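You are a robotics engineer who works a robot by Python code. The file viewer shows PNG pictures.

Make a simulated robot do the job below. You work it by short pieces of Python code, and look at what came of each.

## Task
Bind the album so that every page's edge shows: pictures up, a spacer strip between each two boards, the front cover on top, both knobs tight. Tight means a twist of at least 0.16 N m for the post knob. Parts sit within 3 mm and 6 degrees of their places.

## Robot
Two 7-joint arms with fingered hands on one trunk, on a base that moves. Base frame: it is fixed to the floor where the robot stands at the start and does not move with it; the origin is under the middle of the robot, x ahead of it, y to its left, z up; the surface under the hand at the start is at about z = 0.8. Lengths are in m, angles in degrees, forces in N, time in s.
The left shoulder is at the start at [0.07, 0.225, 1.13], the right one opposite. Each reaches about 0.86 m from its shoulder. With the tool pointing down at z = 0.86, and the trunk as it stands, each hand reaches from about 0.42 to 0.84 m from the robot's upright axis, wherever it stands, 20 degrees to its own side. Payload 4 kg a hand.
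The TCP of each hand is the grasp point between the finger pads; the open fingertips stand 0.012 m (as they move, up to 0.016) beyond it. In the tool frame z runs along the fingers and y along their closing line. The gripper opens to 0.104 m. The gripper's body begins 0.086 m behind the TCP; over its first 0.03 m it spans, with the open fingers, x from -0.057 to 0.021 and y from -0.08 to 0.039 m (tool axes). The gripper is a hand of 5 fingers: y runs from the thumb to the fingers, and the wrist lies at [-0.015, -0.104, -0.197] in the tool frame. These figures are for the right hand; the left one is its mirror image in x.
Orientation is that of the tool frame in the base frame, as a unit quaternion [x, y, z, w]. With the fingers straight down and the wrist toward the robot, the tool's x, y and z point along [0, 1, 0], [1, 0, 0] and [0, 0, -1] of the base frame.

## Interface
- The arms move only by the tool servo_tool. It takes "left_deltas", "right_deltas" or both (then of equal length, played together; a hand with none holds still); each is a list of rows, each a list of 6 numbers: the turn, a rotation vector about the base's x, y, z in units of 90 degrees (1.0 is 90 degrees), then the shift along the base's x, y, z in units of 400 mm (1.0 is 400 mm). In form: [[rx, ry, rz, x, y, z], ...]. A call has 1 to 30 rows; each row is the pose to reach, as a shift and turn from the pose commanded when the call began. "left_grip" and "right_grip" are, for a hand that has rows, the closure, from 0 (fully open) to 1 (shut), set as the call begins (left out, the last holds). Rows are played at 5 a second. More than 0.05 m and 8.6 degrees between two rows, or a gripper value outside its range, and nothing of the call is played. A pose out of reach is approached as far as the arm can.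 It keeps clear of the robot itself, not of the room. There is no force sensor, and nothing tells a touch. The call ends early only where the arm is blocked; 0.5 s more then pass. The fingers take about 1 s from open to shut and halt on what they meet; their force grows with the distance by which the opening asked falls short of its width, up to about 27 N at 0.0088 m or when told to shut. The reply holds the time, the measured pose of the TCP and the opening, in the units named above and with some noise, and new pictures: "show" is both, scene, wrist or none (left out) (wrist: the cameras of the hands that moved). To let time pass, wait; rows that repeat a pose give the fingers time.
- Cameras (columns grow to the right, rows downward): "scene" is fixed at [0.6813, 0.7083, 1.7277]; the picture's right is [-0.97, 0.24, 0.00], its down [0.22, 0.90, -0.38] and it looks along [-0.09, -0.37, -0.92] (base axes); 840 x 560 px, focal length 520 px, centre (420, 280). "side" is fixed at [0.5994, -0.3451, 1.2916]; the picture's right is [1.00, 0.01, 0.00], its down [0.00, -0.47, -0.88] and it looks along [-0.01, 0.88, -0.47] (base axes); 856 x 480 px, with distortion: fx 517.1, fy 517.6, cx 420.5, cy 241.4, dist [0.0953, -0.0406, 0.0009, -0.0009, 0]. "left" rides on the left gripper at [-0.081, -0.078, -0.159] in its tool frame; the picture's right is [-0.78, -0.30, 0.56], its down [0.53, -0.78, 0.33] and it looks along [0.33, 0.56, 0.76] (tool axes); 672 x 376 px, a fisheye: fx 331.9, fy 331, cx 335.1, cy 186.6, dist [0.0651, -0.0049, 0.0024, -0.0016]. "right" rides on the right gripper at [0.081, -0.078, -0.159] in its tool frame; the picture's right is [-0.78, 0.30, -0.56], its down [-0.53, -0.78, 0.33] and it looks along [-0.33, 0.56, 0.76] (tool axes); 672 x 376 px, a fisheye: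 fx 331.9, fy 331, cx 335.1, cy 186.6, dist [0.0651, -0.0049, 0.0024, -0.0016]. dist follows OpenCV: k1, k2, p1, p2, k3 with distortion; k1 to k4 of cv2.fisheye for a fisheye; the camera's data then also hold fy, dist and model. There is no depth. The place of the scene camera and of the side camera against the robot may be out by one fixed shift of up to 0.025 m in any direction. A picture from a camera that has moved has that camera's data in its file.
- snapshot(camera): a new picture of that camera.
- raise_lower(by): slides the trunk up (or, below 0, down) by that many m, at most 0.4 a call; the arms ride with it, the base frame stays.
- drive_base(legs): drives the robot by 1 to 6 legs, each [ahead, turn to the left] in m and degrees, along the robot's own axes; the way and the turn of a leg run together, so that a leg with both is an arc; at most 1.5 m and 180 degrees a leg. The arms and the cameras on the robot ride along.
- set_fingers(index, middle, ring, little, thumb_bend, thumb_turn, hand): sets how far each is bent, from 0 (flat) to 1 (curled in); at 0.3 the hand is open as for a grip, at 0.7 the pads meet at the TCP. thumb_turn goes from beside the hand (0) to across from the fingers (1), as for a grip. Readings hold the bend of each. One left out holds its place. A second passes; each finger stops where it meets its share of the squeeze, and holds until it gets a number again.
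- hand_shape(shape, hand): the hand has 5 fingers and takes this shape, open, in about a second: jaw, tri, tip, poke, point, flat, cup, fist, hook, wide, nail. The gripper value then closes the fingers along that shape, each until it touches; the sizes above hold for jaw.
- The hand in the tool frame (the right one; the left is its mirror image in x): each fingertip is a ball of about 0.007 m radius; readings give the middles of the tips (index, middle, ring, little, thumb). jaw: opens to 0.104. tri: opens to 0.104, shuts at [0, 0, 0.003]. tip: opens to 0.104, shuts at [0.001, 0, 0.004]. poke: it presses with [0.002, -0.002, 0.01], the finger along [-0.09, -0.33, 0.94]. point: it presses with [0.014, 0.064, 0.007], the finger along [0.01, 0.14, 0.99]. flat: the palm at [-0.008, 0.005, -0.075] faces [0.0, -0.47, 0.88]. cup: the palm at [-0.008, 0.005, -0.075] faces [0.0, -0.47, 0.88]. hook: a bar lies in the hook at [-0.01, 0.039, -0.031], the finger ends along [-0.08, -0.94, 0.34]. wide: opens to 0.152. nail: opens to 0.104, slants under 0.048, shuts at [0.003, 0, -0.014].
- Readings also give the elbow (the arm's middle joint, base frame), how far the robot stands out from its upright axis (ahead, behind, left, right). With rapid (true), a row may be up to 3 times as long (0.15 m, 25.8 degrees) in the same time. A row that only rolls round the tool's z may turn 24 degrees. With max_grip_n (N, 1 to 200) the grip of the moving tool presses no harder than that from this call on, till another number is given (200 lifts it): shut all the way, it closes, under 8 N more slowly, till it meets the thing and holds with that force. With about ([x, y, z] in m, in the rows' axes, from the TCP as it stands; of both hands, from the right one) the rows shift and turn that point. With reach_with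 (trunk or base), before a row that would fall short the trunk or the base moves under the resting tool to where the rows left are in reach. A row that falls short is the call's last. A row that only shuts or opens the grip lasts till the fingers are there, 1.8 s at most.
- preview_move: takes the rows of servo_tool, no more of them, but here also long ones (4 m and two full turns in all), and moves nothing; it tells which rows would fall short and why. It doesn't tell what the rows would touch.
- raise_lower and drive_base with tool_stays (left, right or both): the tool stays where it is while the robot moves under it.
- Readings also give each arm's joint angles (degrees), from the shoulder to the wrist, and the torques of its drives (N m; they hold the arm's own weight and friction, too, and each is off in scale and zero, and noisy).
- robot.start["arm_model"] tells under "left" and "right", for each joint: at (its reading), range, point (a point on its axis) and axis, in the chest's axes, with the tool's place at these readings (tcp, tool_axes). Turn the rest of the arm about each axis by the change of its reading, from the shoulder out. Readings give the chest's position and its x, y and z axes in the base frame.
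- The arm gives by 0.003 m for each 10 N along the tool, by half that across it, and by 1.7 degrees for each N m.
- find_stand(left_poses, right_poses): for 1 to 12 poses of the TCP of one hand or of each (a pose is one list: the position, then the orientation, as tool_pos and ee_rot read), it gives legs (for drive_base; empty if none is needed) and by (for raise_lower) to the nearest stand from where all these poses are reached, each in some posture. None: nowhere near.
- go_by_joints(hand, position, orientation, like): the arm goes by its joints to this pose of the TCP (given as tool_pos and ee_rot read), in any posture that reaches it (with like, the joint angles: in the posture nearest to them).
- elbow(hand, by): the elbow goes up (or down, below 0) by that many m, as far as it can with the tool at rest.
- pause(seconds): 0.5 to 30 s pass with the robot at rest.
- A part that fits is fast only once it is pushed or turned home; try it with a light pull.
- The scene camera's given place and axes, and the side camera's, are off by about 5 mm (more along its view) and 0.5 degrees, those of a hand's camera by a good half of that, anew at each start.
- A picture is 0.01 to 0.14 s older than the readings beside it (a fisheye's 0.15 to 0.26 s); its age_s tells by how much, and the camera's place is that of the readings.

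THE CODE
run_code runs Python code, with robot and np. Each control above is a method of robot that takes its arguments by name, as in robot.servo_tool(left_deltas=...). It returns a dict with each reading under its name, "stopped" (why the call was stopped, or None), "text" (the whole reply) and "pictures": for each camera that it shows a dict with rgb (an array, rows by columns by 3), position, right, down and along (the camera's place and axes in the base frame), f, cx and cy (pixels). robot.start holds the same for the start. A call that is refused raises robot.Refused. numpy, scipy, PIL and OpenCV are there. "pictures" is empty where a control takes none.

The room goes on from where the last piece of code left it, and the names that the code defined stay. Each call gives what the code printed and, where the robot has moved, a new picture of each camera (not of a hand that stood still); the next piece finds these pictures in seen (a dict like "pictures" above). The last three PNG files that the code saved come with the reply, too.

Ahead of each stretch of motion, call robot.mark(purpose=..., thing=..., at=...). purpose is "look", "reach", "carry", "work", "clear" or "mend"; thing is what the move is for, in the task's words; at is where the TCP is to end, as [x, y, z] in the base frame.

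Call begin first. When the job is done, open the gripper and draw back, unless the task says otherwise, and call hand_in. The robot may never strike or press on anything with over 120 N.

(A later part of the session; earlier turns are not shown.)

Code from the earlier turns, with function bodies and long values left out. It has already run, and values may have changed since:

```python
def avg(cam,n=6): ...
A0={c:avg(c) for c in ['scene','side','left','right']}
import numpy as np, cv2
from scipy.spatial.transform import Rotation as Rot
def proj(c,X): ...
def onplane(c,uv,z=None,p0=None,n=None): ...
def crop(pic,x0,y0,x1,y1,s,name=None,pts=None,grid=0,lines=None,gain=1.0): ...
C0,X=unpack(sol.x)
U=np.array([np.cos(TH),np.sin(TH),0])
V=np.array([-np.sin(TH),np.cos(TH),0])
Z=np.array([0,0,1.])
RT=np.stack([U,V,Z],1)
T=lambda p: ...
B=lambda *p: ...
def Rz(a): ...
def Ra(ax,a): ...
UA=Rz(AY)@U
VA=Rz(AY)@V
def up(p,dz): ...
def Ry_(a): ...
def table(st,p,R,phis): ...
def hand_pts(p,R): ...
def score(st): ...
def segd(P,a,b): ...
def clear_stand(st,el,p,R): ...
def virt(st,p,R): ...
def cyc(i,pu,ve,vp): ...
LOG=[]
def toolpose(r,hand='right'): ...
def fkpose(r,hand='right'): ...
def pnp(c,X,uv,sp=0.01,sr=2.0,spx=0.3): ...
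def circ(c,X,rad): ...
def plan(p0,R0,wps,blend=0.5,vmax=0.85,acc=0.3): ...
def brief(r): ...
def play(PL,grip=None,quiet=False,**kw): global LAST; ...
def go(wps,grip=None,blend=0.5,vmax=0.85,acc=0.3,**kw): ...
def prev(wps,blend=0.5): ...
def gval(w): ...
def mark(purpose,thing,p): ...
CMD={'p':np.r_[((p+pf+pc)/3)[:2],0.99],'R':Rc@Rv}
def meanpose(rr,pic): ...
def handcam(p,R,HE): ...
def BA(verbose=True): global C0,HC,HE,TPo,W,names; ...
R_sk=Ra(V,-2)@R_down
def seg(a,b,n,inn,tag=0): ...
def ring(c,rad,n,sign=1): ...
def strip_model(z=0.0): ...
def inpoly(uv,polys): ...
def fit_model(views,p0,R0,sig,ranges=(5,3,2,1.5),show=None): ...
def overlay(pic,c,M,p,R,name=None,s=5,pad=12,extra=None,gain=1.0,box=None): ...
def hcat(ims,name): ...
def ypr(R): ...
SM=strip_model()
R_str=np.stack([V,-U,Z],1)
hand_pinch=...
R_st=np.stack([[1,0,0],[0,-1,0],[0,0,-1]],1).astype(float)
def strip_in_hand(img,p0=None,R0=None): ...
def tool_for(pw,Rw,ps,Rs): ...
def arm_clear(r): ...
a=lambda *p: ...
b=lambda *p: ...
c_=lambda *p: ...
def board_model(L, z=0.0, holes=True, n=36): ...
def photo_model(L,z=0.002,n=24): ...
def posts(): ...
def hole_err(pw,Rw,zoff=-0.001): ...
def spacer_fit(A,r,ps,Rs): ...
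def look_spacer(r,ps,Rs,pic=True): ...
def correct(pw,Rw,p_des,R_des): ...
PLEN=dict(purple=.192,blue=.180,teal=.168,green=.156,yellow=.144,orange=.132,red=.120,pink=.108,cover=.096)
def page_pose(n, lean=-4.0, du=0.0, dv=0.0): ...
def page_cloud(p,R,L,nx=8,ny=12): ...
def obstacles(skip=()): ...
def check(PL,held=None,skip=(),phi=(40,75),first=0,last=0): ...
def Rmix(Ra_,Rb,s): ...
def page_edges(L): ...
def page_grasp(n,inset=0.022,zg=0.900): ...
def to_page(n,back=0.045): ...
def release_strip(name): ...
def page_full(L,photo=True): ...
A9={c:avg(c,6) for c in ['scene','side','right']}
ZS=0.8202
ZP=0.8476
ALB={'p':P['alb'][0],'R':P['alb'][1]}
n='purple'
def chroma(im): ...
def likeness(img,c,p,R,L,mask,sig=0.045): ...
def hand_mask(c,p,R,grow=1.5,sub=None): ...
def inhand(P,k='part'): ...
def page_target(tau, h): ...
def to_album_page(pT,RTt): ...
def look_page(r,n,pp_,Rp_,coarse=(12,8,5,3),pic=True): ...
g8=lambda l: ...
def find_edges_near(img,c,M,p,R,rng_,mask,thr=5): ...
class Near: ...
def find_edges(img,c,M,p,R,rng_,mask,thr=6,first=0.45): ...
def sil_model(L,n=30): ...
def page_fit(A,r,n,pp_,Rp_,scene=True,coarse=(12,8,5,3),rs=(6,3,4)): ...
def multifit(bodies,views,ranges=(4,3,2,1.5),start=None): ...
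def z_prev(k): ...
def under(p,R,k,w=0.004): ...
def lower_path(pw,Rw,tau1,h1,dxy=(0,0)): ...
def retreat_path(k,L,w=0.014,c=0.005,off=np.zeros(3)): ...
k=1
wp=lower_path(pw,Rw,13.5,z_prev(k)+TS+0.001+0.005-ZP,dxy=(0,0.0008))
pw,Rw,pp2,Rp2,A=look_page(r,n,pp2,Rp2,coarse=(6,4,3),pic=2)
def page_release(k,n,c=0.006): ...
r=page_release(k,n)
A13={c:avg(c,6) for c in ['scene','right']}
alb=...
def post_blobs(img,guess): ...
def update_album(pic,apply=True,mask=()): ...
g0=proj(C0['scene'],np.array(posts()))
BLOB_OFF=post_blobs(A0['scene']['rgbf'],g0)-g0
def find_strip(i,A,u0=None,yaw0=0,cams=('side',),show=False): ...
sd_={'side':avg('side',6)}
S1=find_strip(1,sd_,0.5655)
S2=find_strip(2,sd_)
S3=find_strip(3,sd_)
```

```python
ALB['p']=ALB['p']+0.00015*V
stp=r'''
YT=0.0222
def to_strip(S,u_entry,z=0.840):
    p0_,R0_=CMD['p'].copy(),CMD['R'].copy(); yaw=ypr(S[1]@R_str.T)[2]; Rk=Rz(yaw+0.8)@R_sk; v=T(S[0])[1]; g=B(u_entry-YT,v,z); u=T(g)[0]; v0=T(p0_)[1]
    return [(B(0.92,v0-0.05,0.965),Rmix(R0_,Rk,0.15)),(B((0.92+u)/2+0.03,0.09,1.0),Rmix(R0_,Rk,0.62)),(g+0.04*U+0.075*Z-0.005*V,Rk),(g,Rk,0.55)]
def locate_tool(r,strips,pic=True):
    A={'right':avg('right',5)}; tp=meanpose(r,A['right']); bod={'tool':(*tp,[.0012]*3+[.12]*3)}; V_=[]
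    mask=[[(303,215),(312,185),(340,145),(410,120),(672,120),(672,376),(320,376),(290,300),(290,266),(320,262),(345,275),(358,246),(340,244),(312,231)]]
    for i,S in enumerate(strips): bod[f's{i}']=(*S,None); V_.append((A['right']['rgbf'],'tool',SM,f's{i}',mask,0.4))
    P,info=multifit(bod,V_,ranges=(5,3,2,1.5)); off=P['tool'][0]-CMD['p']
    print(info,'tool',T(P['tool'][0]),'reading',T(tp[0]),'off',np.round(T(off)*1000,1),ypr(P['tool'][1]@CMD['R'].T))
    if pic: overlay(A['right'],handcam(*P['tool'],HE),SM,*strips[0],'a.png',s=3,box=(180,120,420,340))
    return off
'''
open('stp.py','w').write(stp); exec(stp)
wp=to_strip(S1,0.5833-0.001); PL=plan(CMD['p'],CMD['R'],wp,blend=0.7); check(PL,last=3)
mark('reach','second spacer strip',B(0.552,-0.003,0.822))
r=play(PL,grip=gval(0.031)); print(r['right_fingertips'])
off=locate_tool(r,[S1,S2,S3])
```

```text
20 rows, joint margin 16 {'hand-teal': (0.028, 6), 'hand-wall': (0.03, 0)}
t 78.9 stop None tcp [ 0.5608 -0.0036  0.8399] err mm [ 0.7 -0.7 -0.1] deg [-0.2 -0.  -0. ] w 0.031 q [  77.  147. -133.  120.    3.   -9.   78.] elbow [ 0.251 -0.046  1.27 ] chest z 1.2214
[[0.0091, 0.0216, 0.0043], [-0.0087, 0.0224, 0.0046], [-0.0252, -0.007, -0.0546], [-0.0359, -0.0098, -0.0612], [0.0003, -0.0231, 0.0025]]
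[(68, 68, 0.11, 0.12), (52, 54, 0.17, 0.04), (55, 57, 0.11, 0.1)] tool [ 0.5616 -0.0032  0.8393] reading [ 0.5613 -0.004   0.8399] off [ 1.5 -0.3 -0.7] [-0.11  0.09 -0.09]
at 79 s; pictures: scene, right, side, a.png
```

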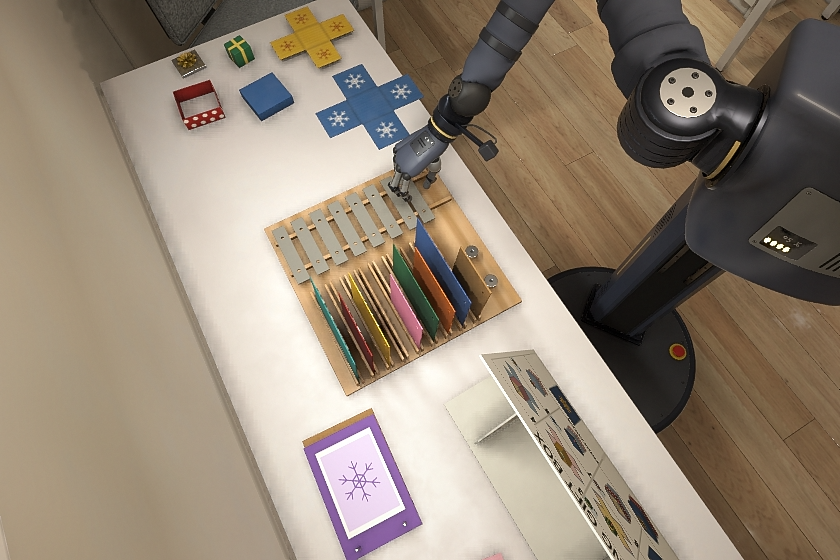

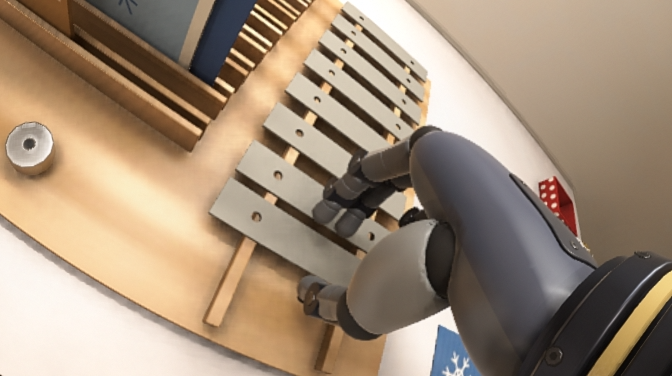

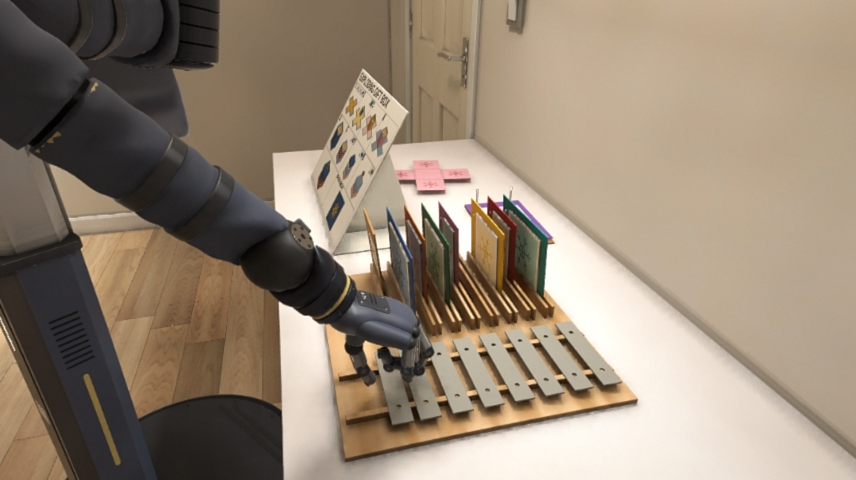

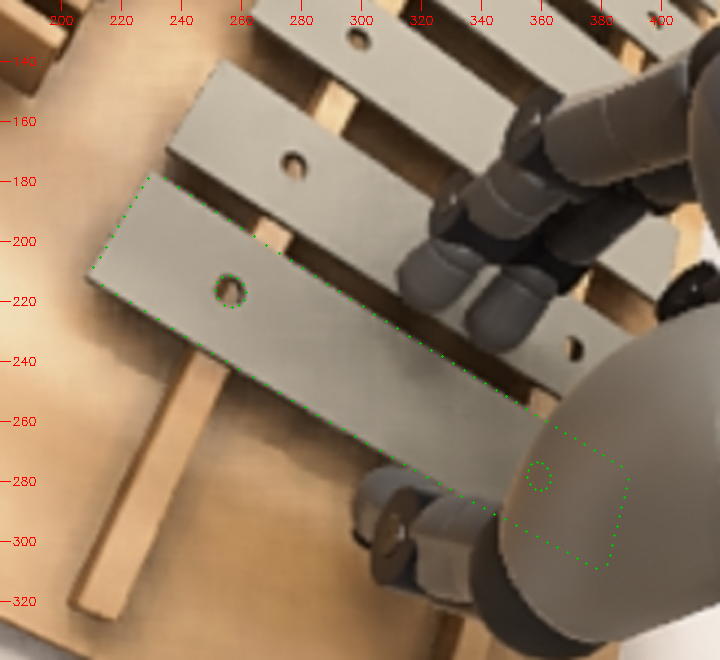

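```python
def stair(S,u_n,off,h1,u_entry,hf=-0.0016):
    v=T(S[0])[1]; Rk=CMD['R']; P_=lambda uc,h: B(uc-YT,v,ZS+0.0034+h)-off
    edge=T(S[0])[0]+0.013; uf=min(edge+0.008,u_n-0.014); up_=uf-0.0075+np.sqrt(0.007**2-h1**2)
    wp=[(P_(u_entry,h1+0.004),Rk,0.2),(P_(u_entry,h1),Rk,0.05),(P_(up_,h1),Rk,0.07),(P_(uf,h1-0.002),Rk,0.05),(P_(uf,hf),Rk,0.05)]
    return plan(CMD['p'],CMD['R'],wp,blend=0.008)
PL=stair(S1,T(S2[0])[0]-0.013,off,0.0047,0.5832); print(len(PL))
r=play(PL); print(r['right_fingertips'])
def look_pick(r,name='a.png'):
    A={c:avg(c,3) for c in ['side','right']}; tp=meanpose(r,A['right']); uv=proj(C0['side'],[tp[0]])[0]
    hcat([crop(A['right'],200,150,400,320,4,gain=1.3),crop(A['side'],uv[0]-45,uv[1]-45,uv[0]+65,uv[1]+45,7,gain=1.5)],name); print(T(tp[0])); return A
A=look_pick(r)
```

```text
10
t 81.7 stop None tcp [ 0.55   -0.0015  0.8227] err mm [ 1.3  1.  -0. ] deg [-0.3  0.1 -0. ] w 0.031 q [  78.  146. -137.  119.  -16.   -9.   96.] elbow [ 0.25  -0.046  1.262] chest z 1.2219
[[0.0087, 0.0231, 0.0035], [-0.0089, 0.0219, 0.0036], [-0.0252, -0.007, -0.0546], [-0.0359, -0.0098, -0.0612], [-0.0002, -0.0236, 0.0029]]
[ 0.5502 -0.0022  0.8231]
at 82 s; pictures: scene, right, side, a.png
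```

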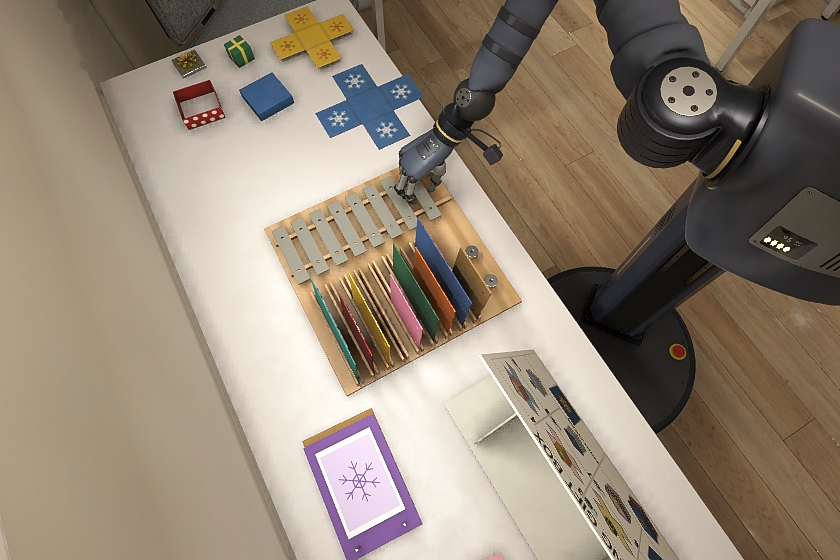

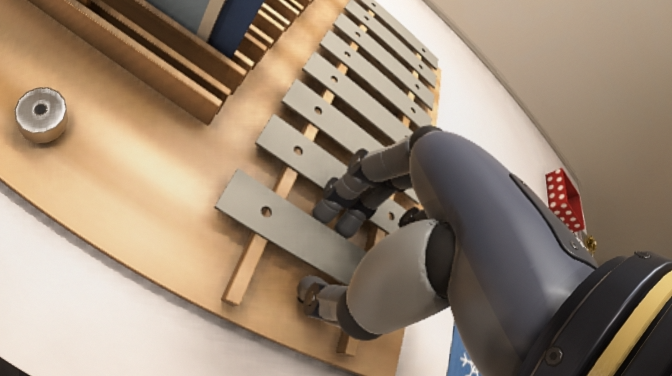

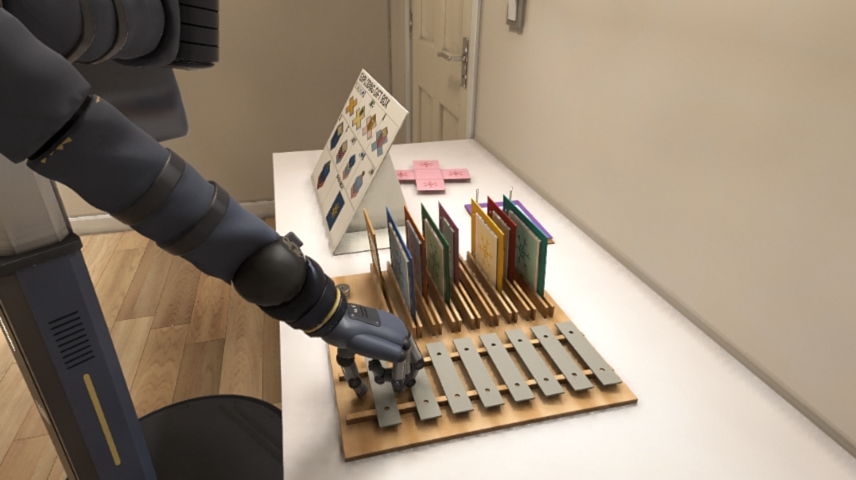

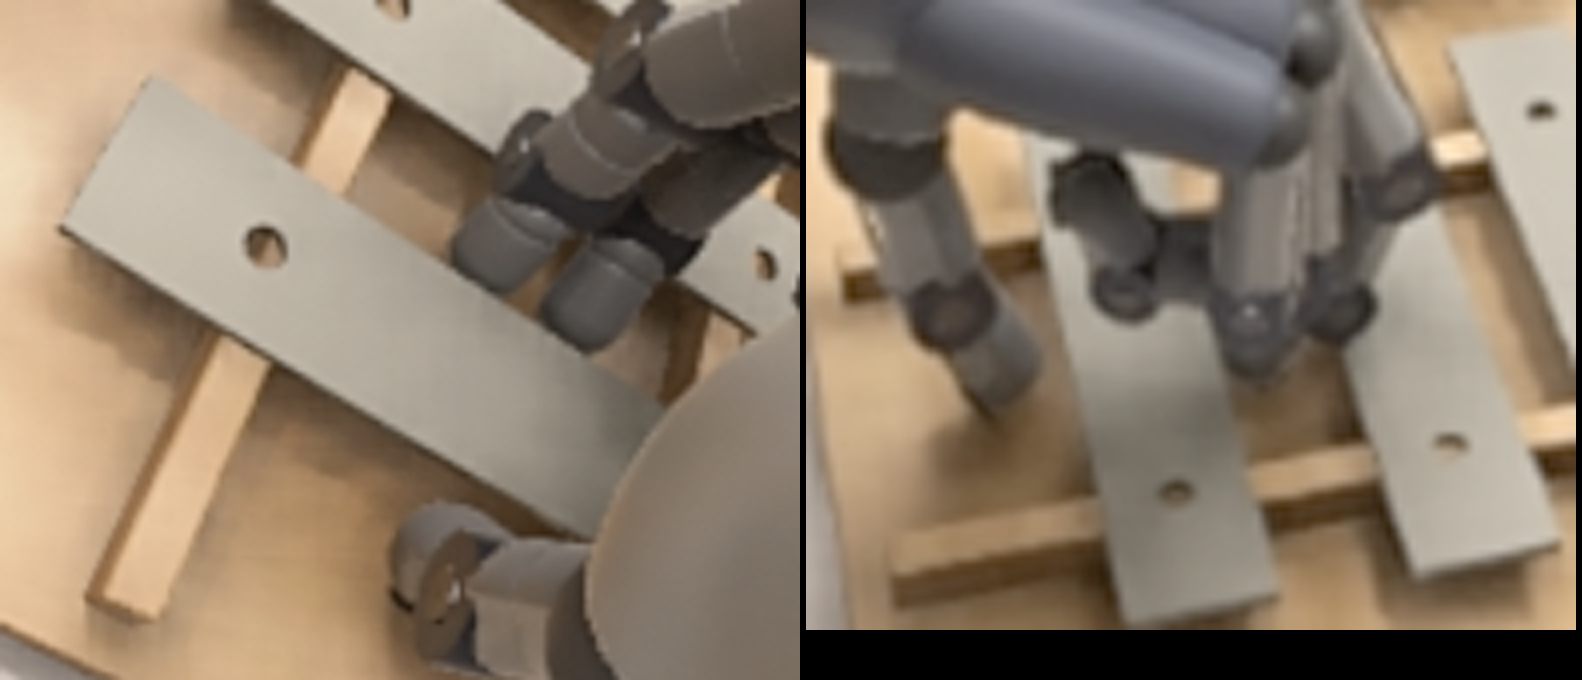

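```python
STR={i:(B(0.5196+0.04*i-0.0002,-0.0034,ZS),R_str) for i in range(9)}
off2=locate_tool(r,[STR[2],STR[3],STR[4],STR[5]],pic=False)
r=play([(CMD['p']-0.0006*Z,CMD['R'])]*3,grip=1.0,max_grip_n=6); print(r['right_fingertips'])
A=look_pick(r)
ps0,Rs0=np.array([-0.0004,-0.0008,0.0005]),Rot.from_rotvec(np.radians([2.0,0.2,-2.0])).as_matrix()@R_st
def strip_yaw_in_hand(img):
    P,info=multifit({'tool':(np.zeros(3),np.eye(3),None),'part':(ps0,Rs0,[.003,.0015,.0005,1,0.3,3])},[(img,'tool',SM,'part',hand_pinch,0.5)],ranges=(6,4,3,2,1.5))
    print('in hand',P['part'][0],np.round(np.degrees(Rot.from_matrix(P['part'][1]@R_st.T).as_rotvec()),2),info); return P['part']
ps,Rs=strip_yaw_in_hand(A['right']['rgbf'])
def strip_carry(ps,Rs,h=0.009):
    R_alb_=ALB['R']@np.diag([-1.,-1,1]); pT,RTt=tool_for(np.r_[ALB['p'][:2],ZP+h],R_alb_,ps,Rs); pT=pT-B(0.0006,-0.0008,0)
    p0_,R0_=CMD['p'].copy(),CMD['R'].copy(); u=T(p0_)[0]; u1=min(u+0.17,0.87)
    return [(up(p0_,0.025),R0_,0.3),(B(u1,0.0,0.975),Rmix(R0_,RTt,0.15)),(B(max(0.86,u1+0.02),0.15,0.995),Rmix(R0_,RTt,0.58)),(B(0.905,0.40,0.95),RTt),(up(pT,0.025)-0.006*V,RTt),(pT,RTt,0.3)]
wp=strip_carry(ps,Rs); PL=plan(CMD['p'],CMD['R'],wp,blend=0.45); check(PL,held=ps+SM[:,:3]@Rs.T,first=3,last=2,phi=(45,75)); prev(wp,0.45)
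```

```text
[(51, 51, 0.08, 0.16), (58, 60, 0.1, 0.17), (76, 77, 0.06, 0.2), (108, 112, 0.08, 0.21)] tool [ 0.5487 -0.0024  0.8231] reading [ 0.5502 -0.0022  0.8231] off [-0.   0.1  0.4] [-0.21  0.11 -0.03]
t 83.0 stop None tcp [ 0.5492 -0.004   0.8216] err mm [ 0.5 -1.4 -0.5] deg [-0.3  0.1 -0. ] w 0.021 q [  78.  146. -137.  119.  -16.   -9.   95.] elbow [ 0.252 -0.046  1.261] chest z 1.2219
[[0.0093, 0.017, 0.0036], [-0.0079, 0.0166, 0.0036], [-0.0246, -0.0073, -0.0611], [-0.0355, -0.0083, -0.0663], [-0.0001, -0.0202, 0.0027]]
[ 0.5495 -0.0038  0.8219]
in hand [-0.0003 -0.0012  0.0009] [2.23 0.09 0.05] [(56, 58, 0.14, 0.06)]
25 rows, joint margin 22 {'held-posts': (0.026, 22), 'hand-posts': (0.032, 22), 'held-teal': (0.034, 15)}
25 rows; every row is in reach
at 83 s; pictures: scene, right, side, a.png
```

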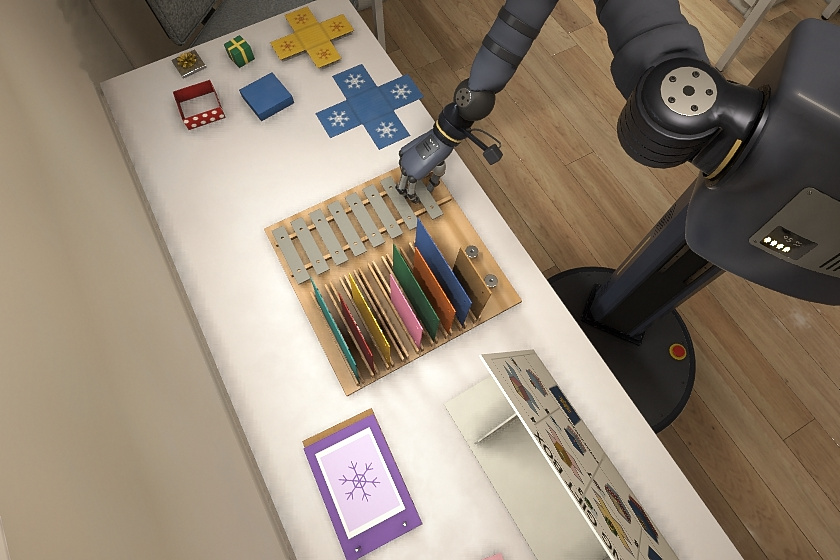

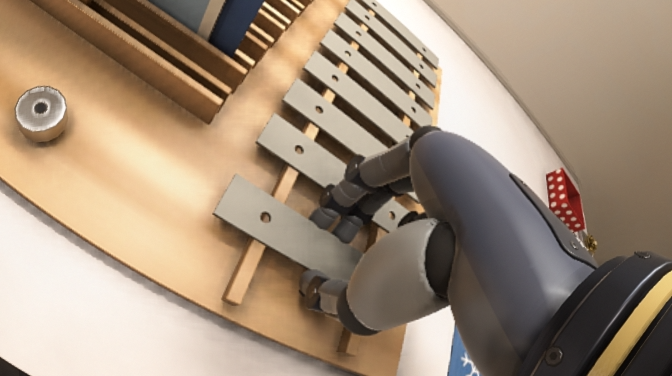

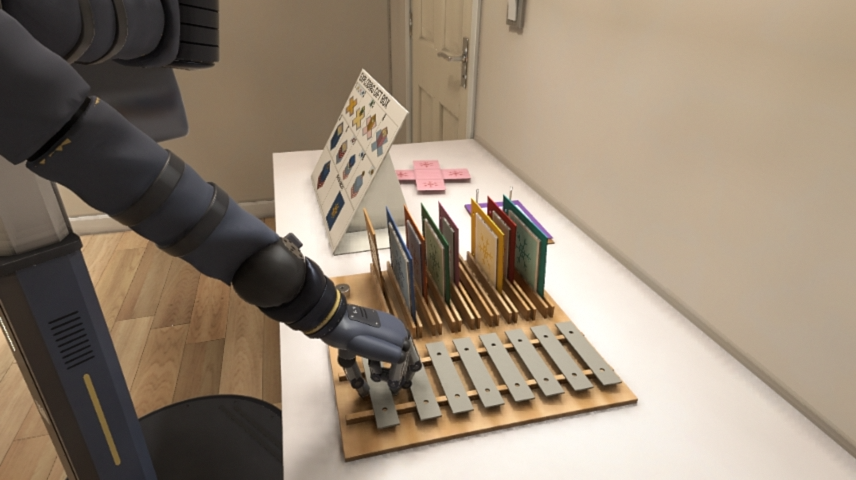

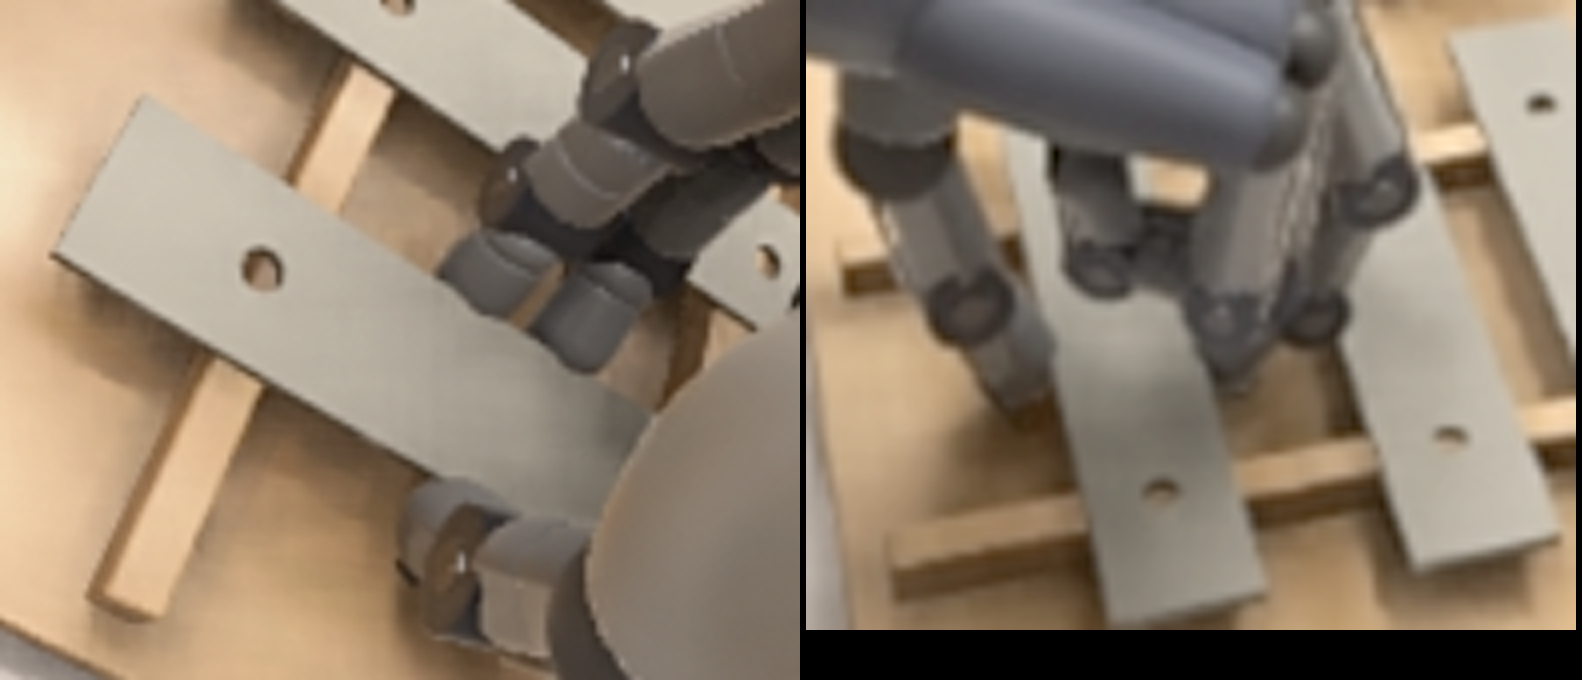

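```python
mark('carry','second spacer strip',np.r_[ALB['p'][:2],0.823])
r=play(PL); print(arm_clear(r))
R_alb=ALB['R']@np.diag([-1.,-1,1])
pw,Rw,A=look_spacer(r,ps,Rs)
```

```text
t 89.1 stop None tcp [0.9113 0.5188 0.8568] err mm [ 0.9 -0.3 -0.7] deg [ 0.2 -0.2 -0.2] w 0.0206 q [ 55.  36. -40.  45. -94.  66. 118.] elbow [0.653 0.25  1.075] chest z 1.2184
(np.float64(0.091), np.float64(0.056))
[(50, 58, 0.2, 0.01), (50, 51, 0.08, 0.08), (45, 45, 0.24, 0.67)] tool [0.9127 0.5185 0.8553] shift [ 0.0015 -0.0001 -0.0017]
 strip [0.9126 0.5172 0.8534] [1.65 0.49 1.03] holes [[1.43, -0.57, 5.21], [1.41, 0.88, 4.41]] in hand [ 0.     -0.0014  0.0018] [ 0.83  0.86 -1.04]
at 89 s; pictures: scene, right, side, a.png
```

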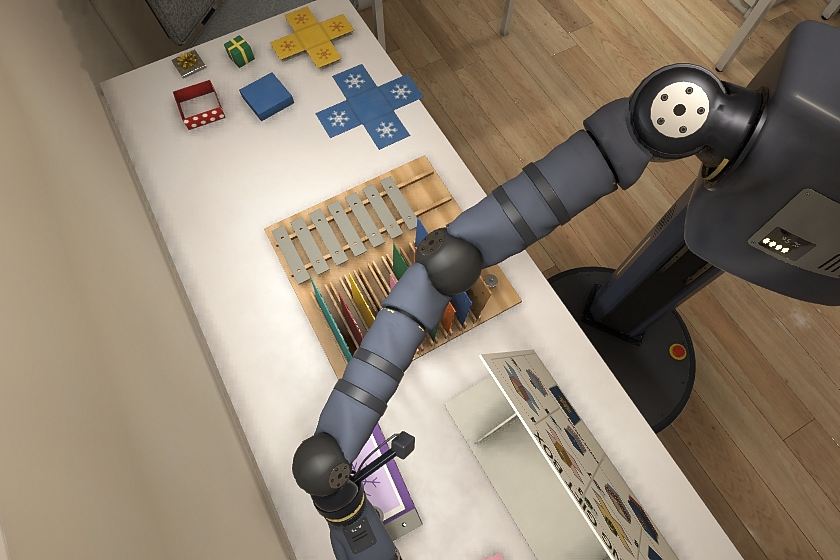

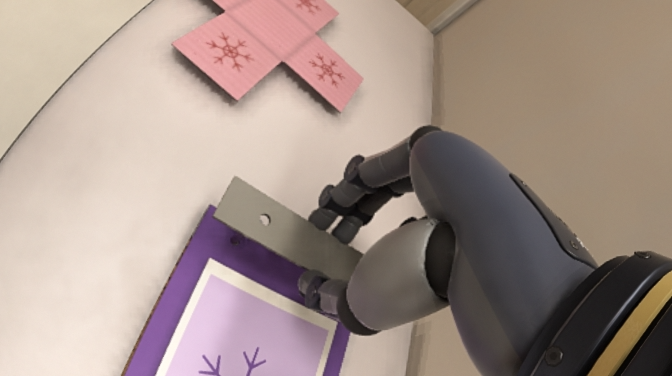

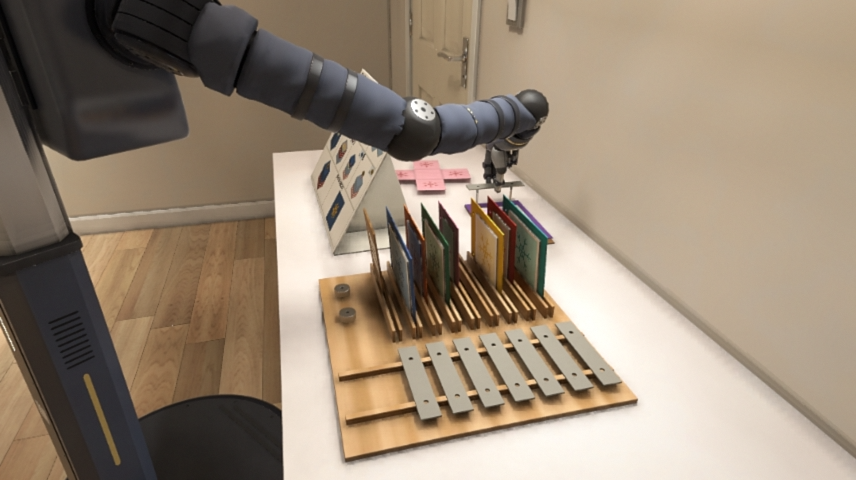

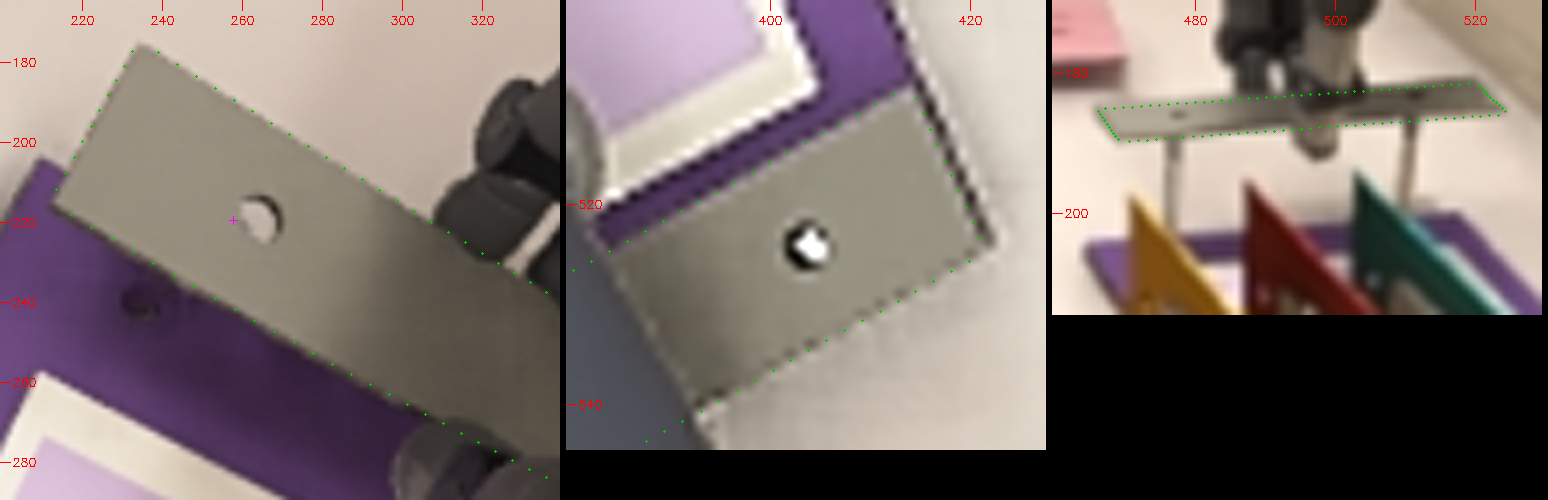

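```python
sp2=r'''
SM_side=SM[:104].copy(); SM_side[:42,2]=-0.002; SM_side[84:94,2]=-0.002
def spacer_fit(A,r,ps,Rs):
    tp=meanpose(r,A['right']); p0,R0=tp[0]+tp[1]@ps,tp[1]@Rs
    uv=proj(C0['scene'],[tp[0]])[0]
    m_sc=[uv+np.array([(-80,-60),(-8,-60),(8,-12),(20,8),(30,40),(-80,40)])]
    uv=proj(C0['side'],[tp[0]])[0]
    m_sd=[uv+np.array([(-12,-30),(9,-30),(9,12),(-12,12)])]
    bod={'tool':(*tp,[.002]*3+[.12]*3),'part':(p0,R0,[.003,.003,.002,2,1.0,3])}
    views=[(A['right']['rgbf'],'tool',SM,'part',hand_pinch,0.5),(A['scene']['rgbf'],C0['scene'],SM,'part',m_sc,0.25),(Near(A['side']['rgbf']),C0['side'],SM_side,'part',m_sd,0.4)]
    P,info=multifit(bod,views)
    return P,info,tp
def strip_adjust(pw,Rw,h=0.0042):
    e=Rot.from_matrix(Rw@R_alb.T).as_rotvec(); ev=ALB['R'].T@e; ev[0]*=0.0; ev[1]*=0.7
    return correct(pw,Rw,np.r_[ALB['p'][:2],ZP+h],Rot.from_rotvec(-ALB['R']@ev).as_matrix()@Rw)
'''
open('sp2.py','w').write(sp2); exec(sp2)
pw,Rw,A=look_spacer(r,ps,Rs,False)
r=go([(*strip_adjust(pw,Rw),0.08)])
pw,Rw,A=look_spacer(r,ps,Rs)
```

```text
[(51, 57, 0.16, 0.03), (50, 51, 0.08, 0.06), (69, 72, 0.22, 0.05)] tool [0.9127 0.519  0.8558] shift [ 0.0016  0.0005 -0.0012]
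 strip [0.9125 0.517  0.8553] [0.39 0.22 0.93] holes [[1.34, -0.64, 6.83], [1.33, 0.66, 6.5]] in hand [ 0.0001 -0.002   0.0004] [ 2.07  0.53 -0.93]
t 89.9 stop None tcp [0.9086 0.5187 0.8539] err mm [-0.4 -0.5 -0.2] deg [0.2 0.  0.2] w 0.0206 q [ 54.  36. -40.  46. -94.  65. 119.] elbow [0.648 0.25  1.07 ] chest z 1.2184
[(50, 57, 0.2, 0.08), (49, 51, 0.1, 0.08), (70, 72, 0.19, 0.13)] tool [0.9104 0.5198 0.8515] shift [ 0.0012  0.0013 -0.0022]
 strip [0.9101 0.5171 0.8522] [-0.27  0.11  0.24] holes [[-1.1, -0.23, 3.62], [-1.1, 0.1, 3.49]] in hand [ 0.0001 -0.0026 -0.0007] [ 2.72  0.39 -0.79]
at 90 s; pictures: scene, right, side, a.png
```

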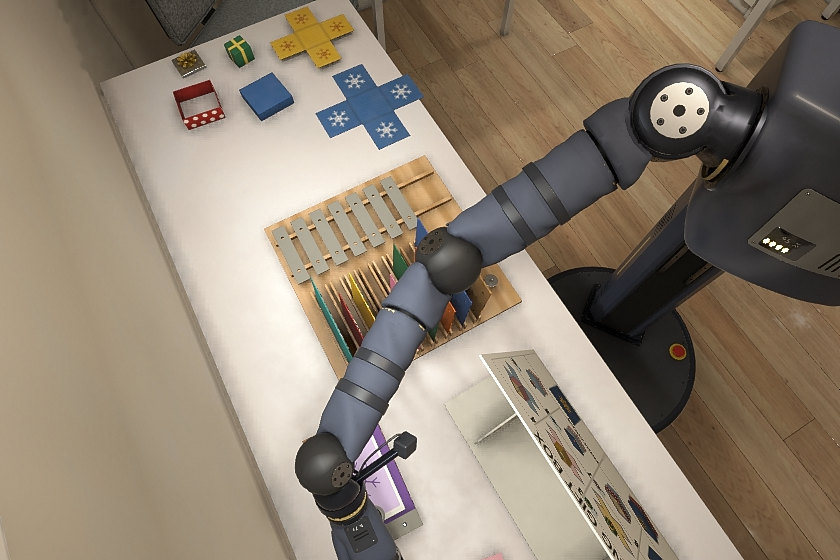

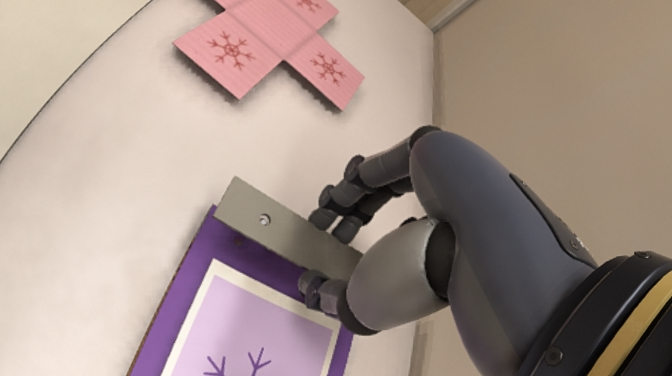

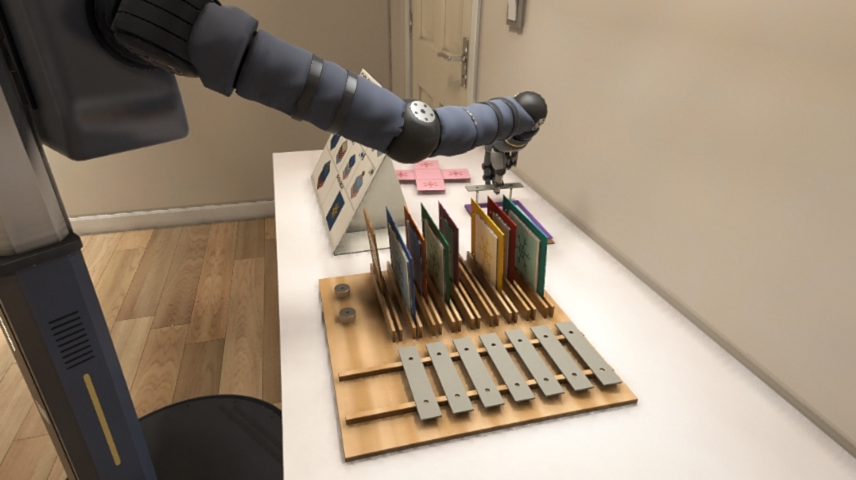

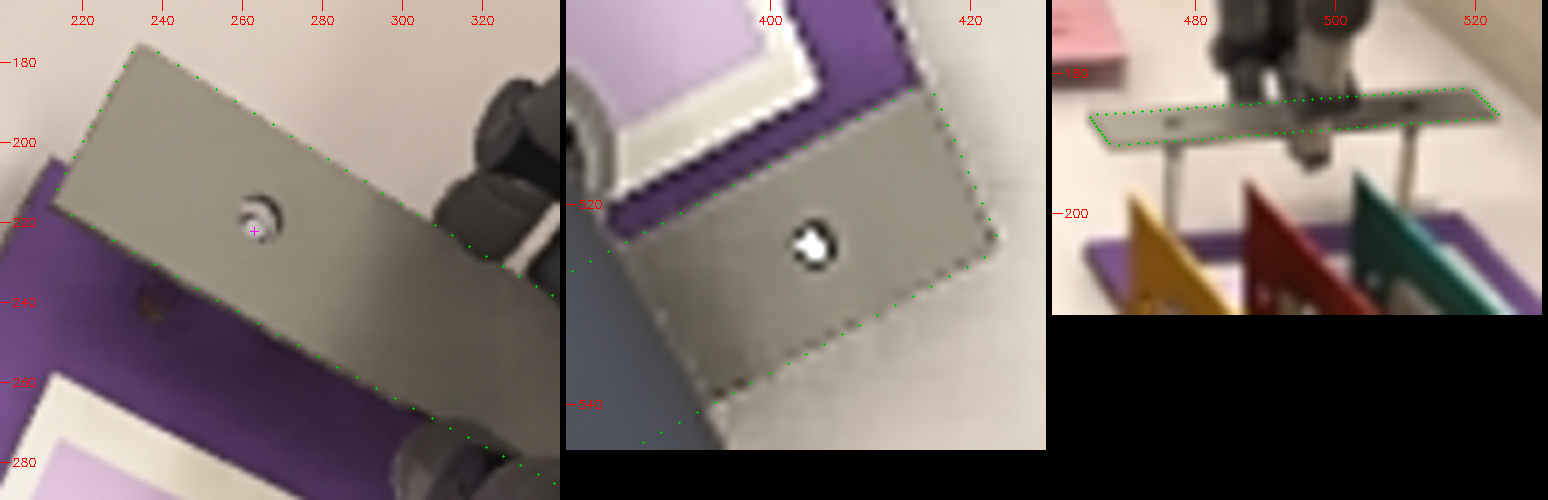

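```python
def lateral(pw,Rw): return np.linalg.norm(hole_err(pw,Rw)[:,:2],axis=1).max()
r=go([(*strip_adjust(pw,Rw,0.0035),0.05)])
pw,Rw,A=look_spacer(r,ps,Rs)
if lateral(pw,Rw)<0.6:
    e=ALB['R']@np.r_[hole_err(pw,Rw)[:,:2].mean(0)/1000,0]
    r=go([(CMD['p']-0.6*e-0.001*Z,CMD['R'],0.04),(CMD['p']-0.6*e-0.008*Z,CMD['R'],0.05)],blend=0.01)
    pw,Rw,A=look_spacer(r,ps,Rs)
```

```text
t 90.5 stop None tcp [0.9085 0.5185 0.8521] err mm [-1.7 -0.7 -0.9] deg [ 0.1 -0.   0.1] w 0.0206 q [ 54.  36. -40.  46. -95.  65. 119.] elbow [0.645 0.248 1.071] chest z 1.2184
[(52, 58, 0.19, 0.13), (49, 51, 0.08, 0.07), (69, 71, 0.11, 0.09)] tool [0.9104 0.52   0.8504] shift [ 0.0016  0.0013 -0.0013]
 strip [0.9102 0.5177 0.8506] [-0.35  0.07 -0.14] holes [[-1.06, 0.59, 2.08], [-1.06, 0.4, 2.02]] in hand [ 0.0001 -0.0024 -0.0003] [ 2.8   0.4  -0.87]
at 91 s; pictures: scene, side, a.png
```

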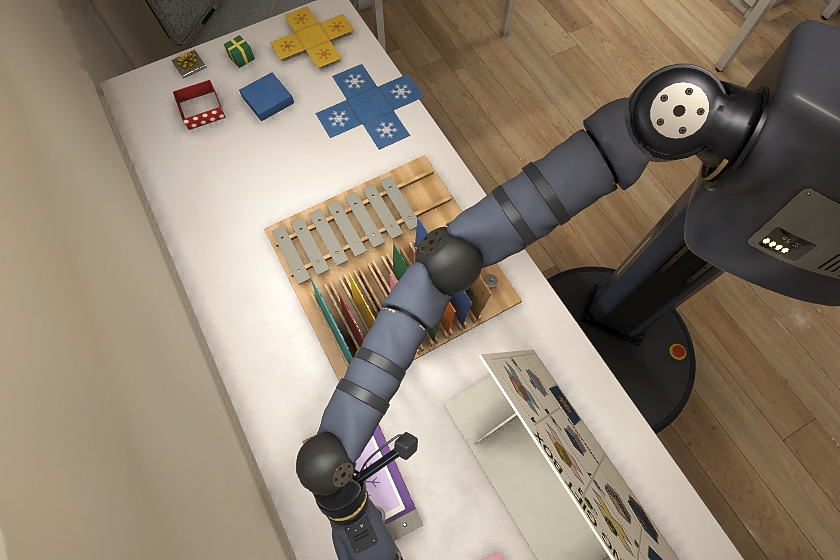

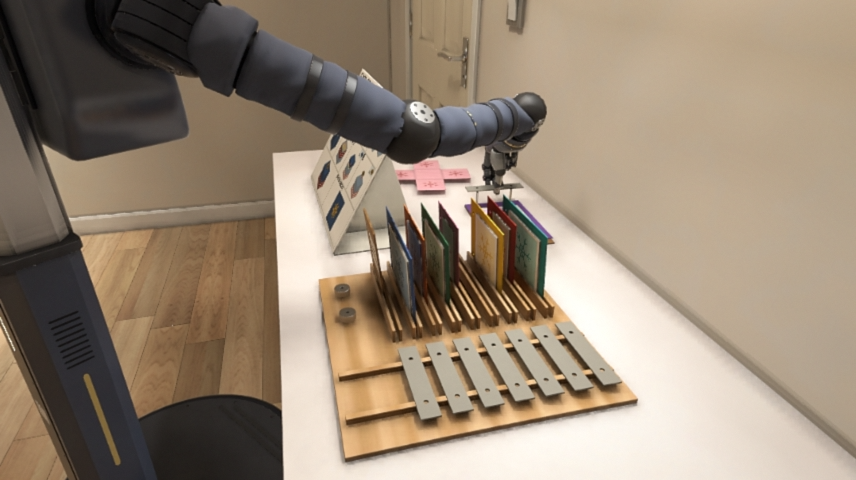

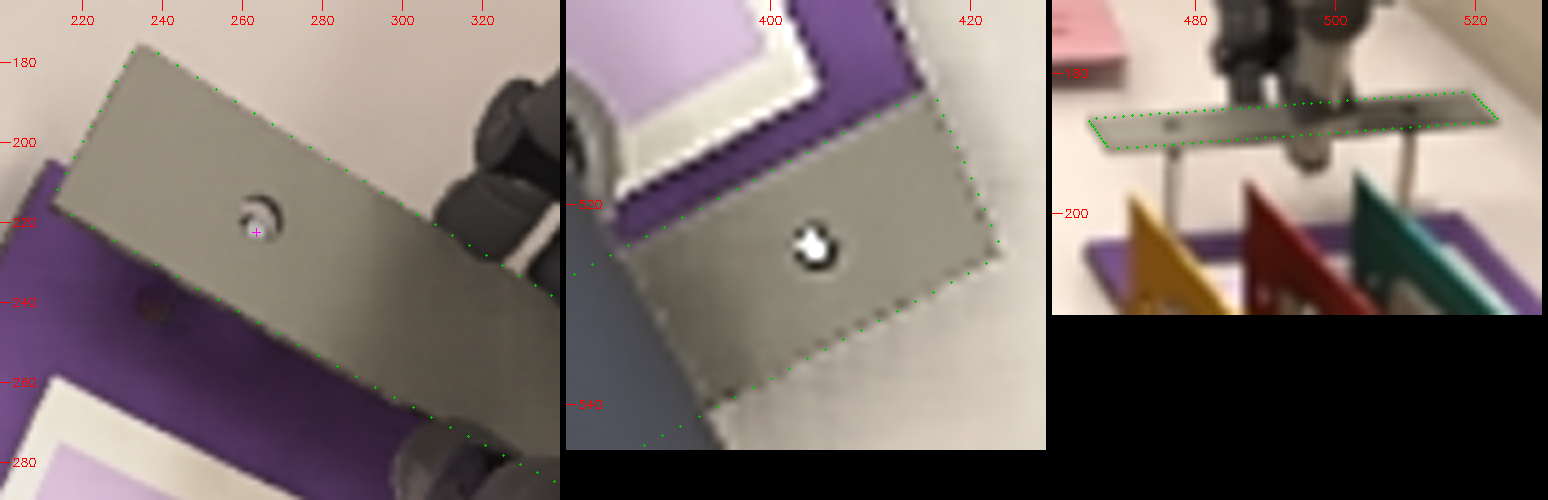

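```python
r=go([(*strip_adjust(pw,Rw,0.0033),0.05)])
pw,Rw,A=look_spacer(r,ps,Rs)
for p_,R_,rr in LOG[-4:]: print(T(p_),rr['right_joint angles'],T(fkpose(rr)[0]))
```

```text
t 91.0 stop None tcp [0.9124 0.5177 0.8527] err mm [ 1.2 -0.9 -0.5] deg [ 0.2  0.  -0.1] w 0.0206 q [ 54.  36. -40.  46. -94.  65. 119.] elbow [0.648 0.25  1.074] chest z 1.2184
[(51, 57, 0.17, 0.02), (50, 51, 0.09, 0.07), (71, 72, 0.24, 0.07)] tool [0.9131 0.519  0.8508] shift [ 0.001   0.0011 -0.002 ]
 strip [0.9127 0.5165 0.8513] [ 0.03 -0.01 -0.2 ] holes [[1.57, -0.4, 2.69], [1.57, -0.68, 2.71]] in hand [ 0.0001 -0.0025 -0.0006] [ 2.41  0.3  -0.81]
[0.9104 0.5191 0.8575] [54.8, 36.2, -39.9, 45.4, -94.2, 66.1, 118.0] [0.9104 0.5186 0.857 ]
[0.9091 0.5192 0.8541] [54.1, 36.4, -39.9, 46.2, -94.4, 65.4, 118.8] [0.9089 0.5186 0.8534]
[0.9102 0.5192 0.853 ] [53.9, 36.4, -40.0, 46.4, -94.6, 64.9, 119.4] [0.9089 0.5191 0.8518]
[0.9112 0.5186 0.8532] [54.3, 36.3, -39.9, 45.7, -94.5, 65.2, 118.9] [0.911  0.518  0.8534]
at 91 s; pictures: scene, side, a.png
```

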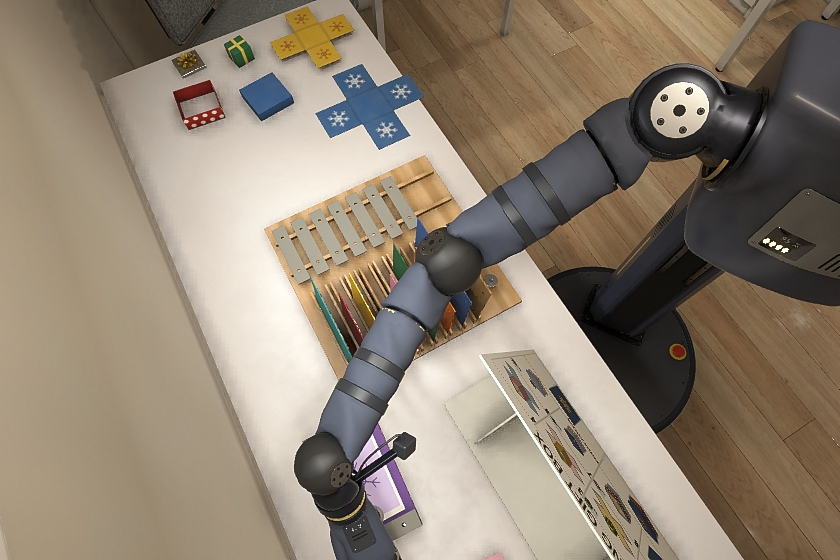

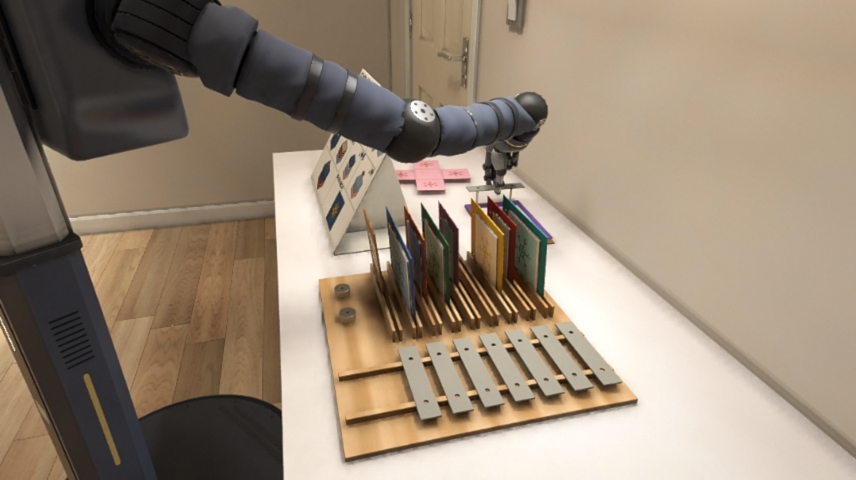

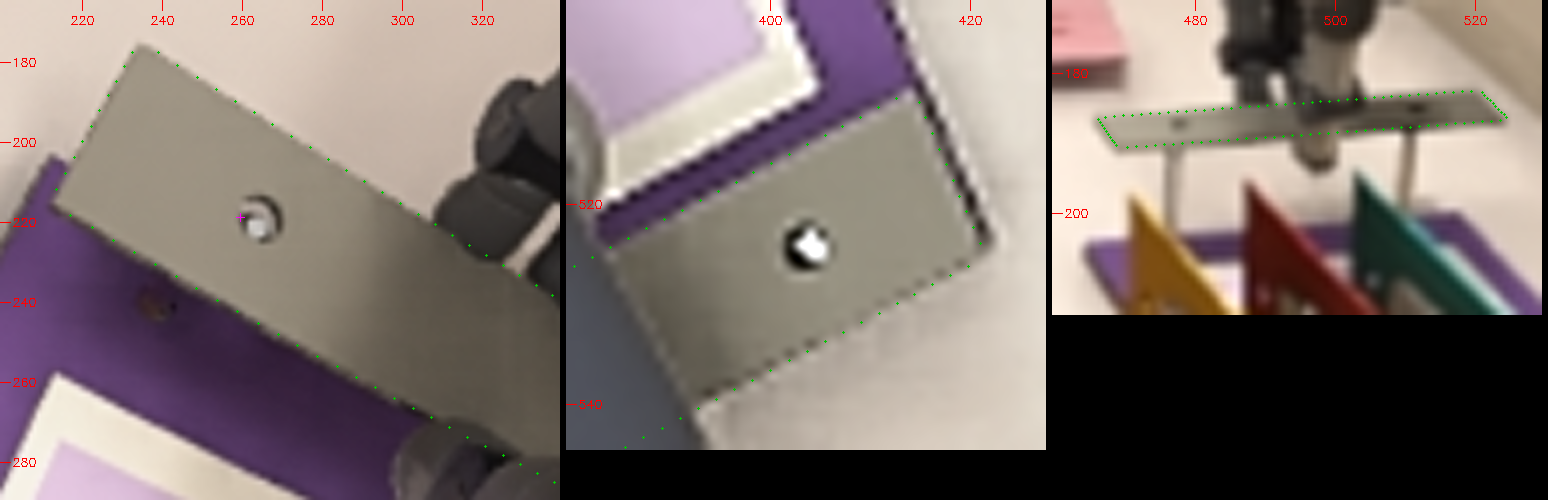

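```python
tg=(CMD['p']-0.0009*U+0.0004*V,CMD['R'])
r=play([tg]*5)
pw,Rw,A=look_spacer(r,ps,Rs)
print(T(CMD['p']),r['right_joint angles'],T(fkpose(r)[0]))
```

```text
t 92.1 stop None tcp [0.9105 0.5192 0.8527] err mm [ 0.3  0.1 -0.5] deg [ 0.2  0.  -0.1] w 0.0206 q [ 54.  36. -40.  46. -94.  65. 119.] elbow [0.648 0.25  1.074] chest z 1.2184
[(51, 57, 0.18, 0.19), (44, 49, 0.1, 0.1), (63, 71, 0.23, 0.13)] tool [0.9127 0.5194 0.851 ] shift [ 0.0024  0.0006 -0.0014]
 strip [0.9125 0.5171 0.8511] [-0.58 -0.03 -0.17] holes [[1.29, 0.22, 2.42], [1.29, -0.02, 2.52]] in hand [ 0.     -0.0023 -0.0002] [ 2.97  0.22 -0.78]
[0.9103 0.519  0.8532] [54.1, 36.3, -40.0, 46.0, -94.5, 65.1, 119.1] [0.9095 0.519  0.8521]
at 92 s; pictures: scene, side, a.png
```

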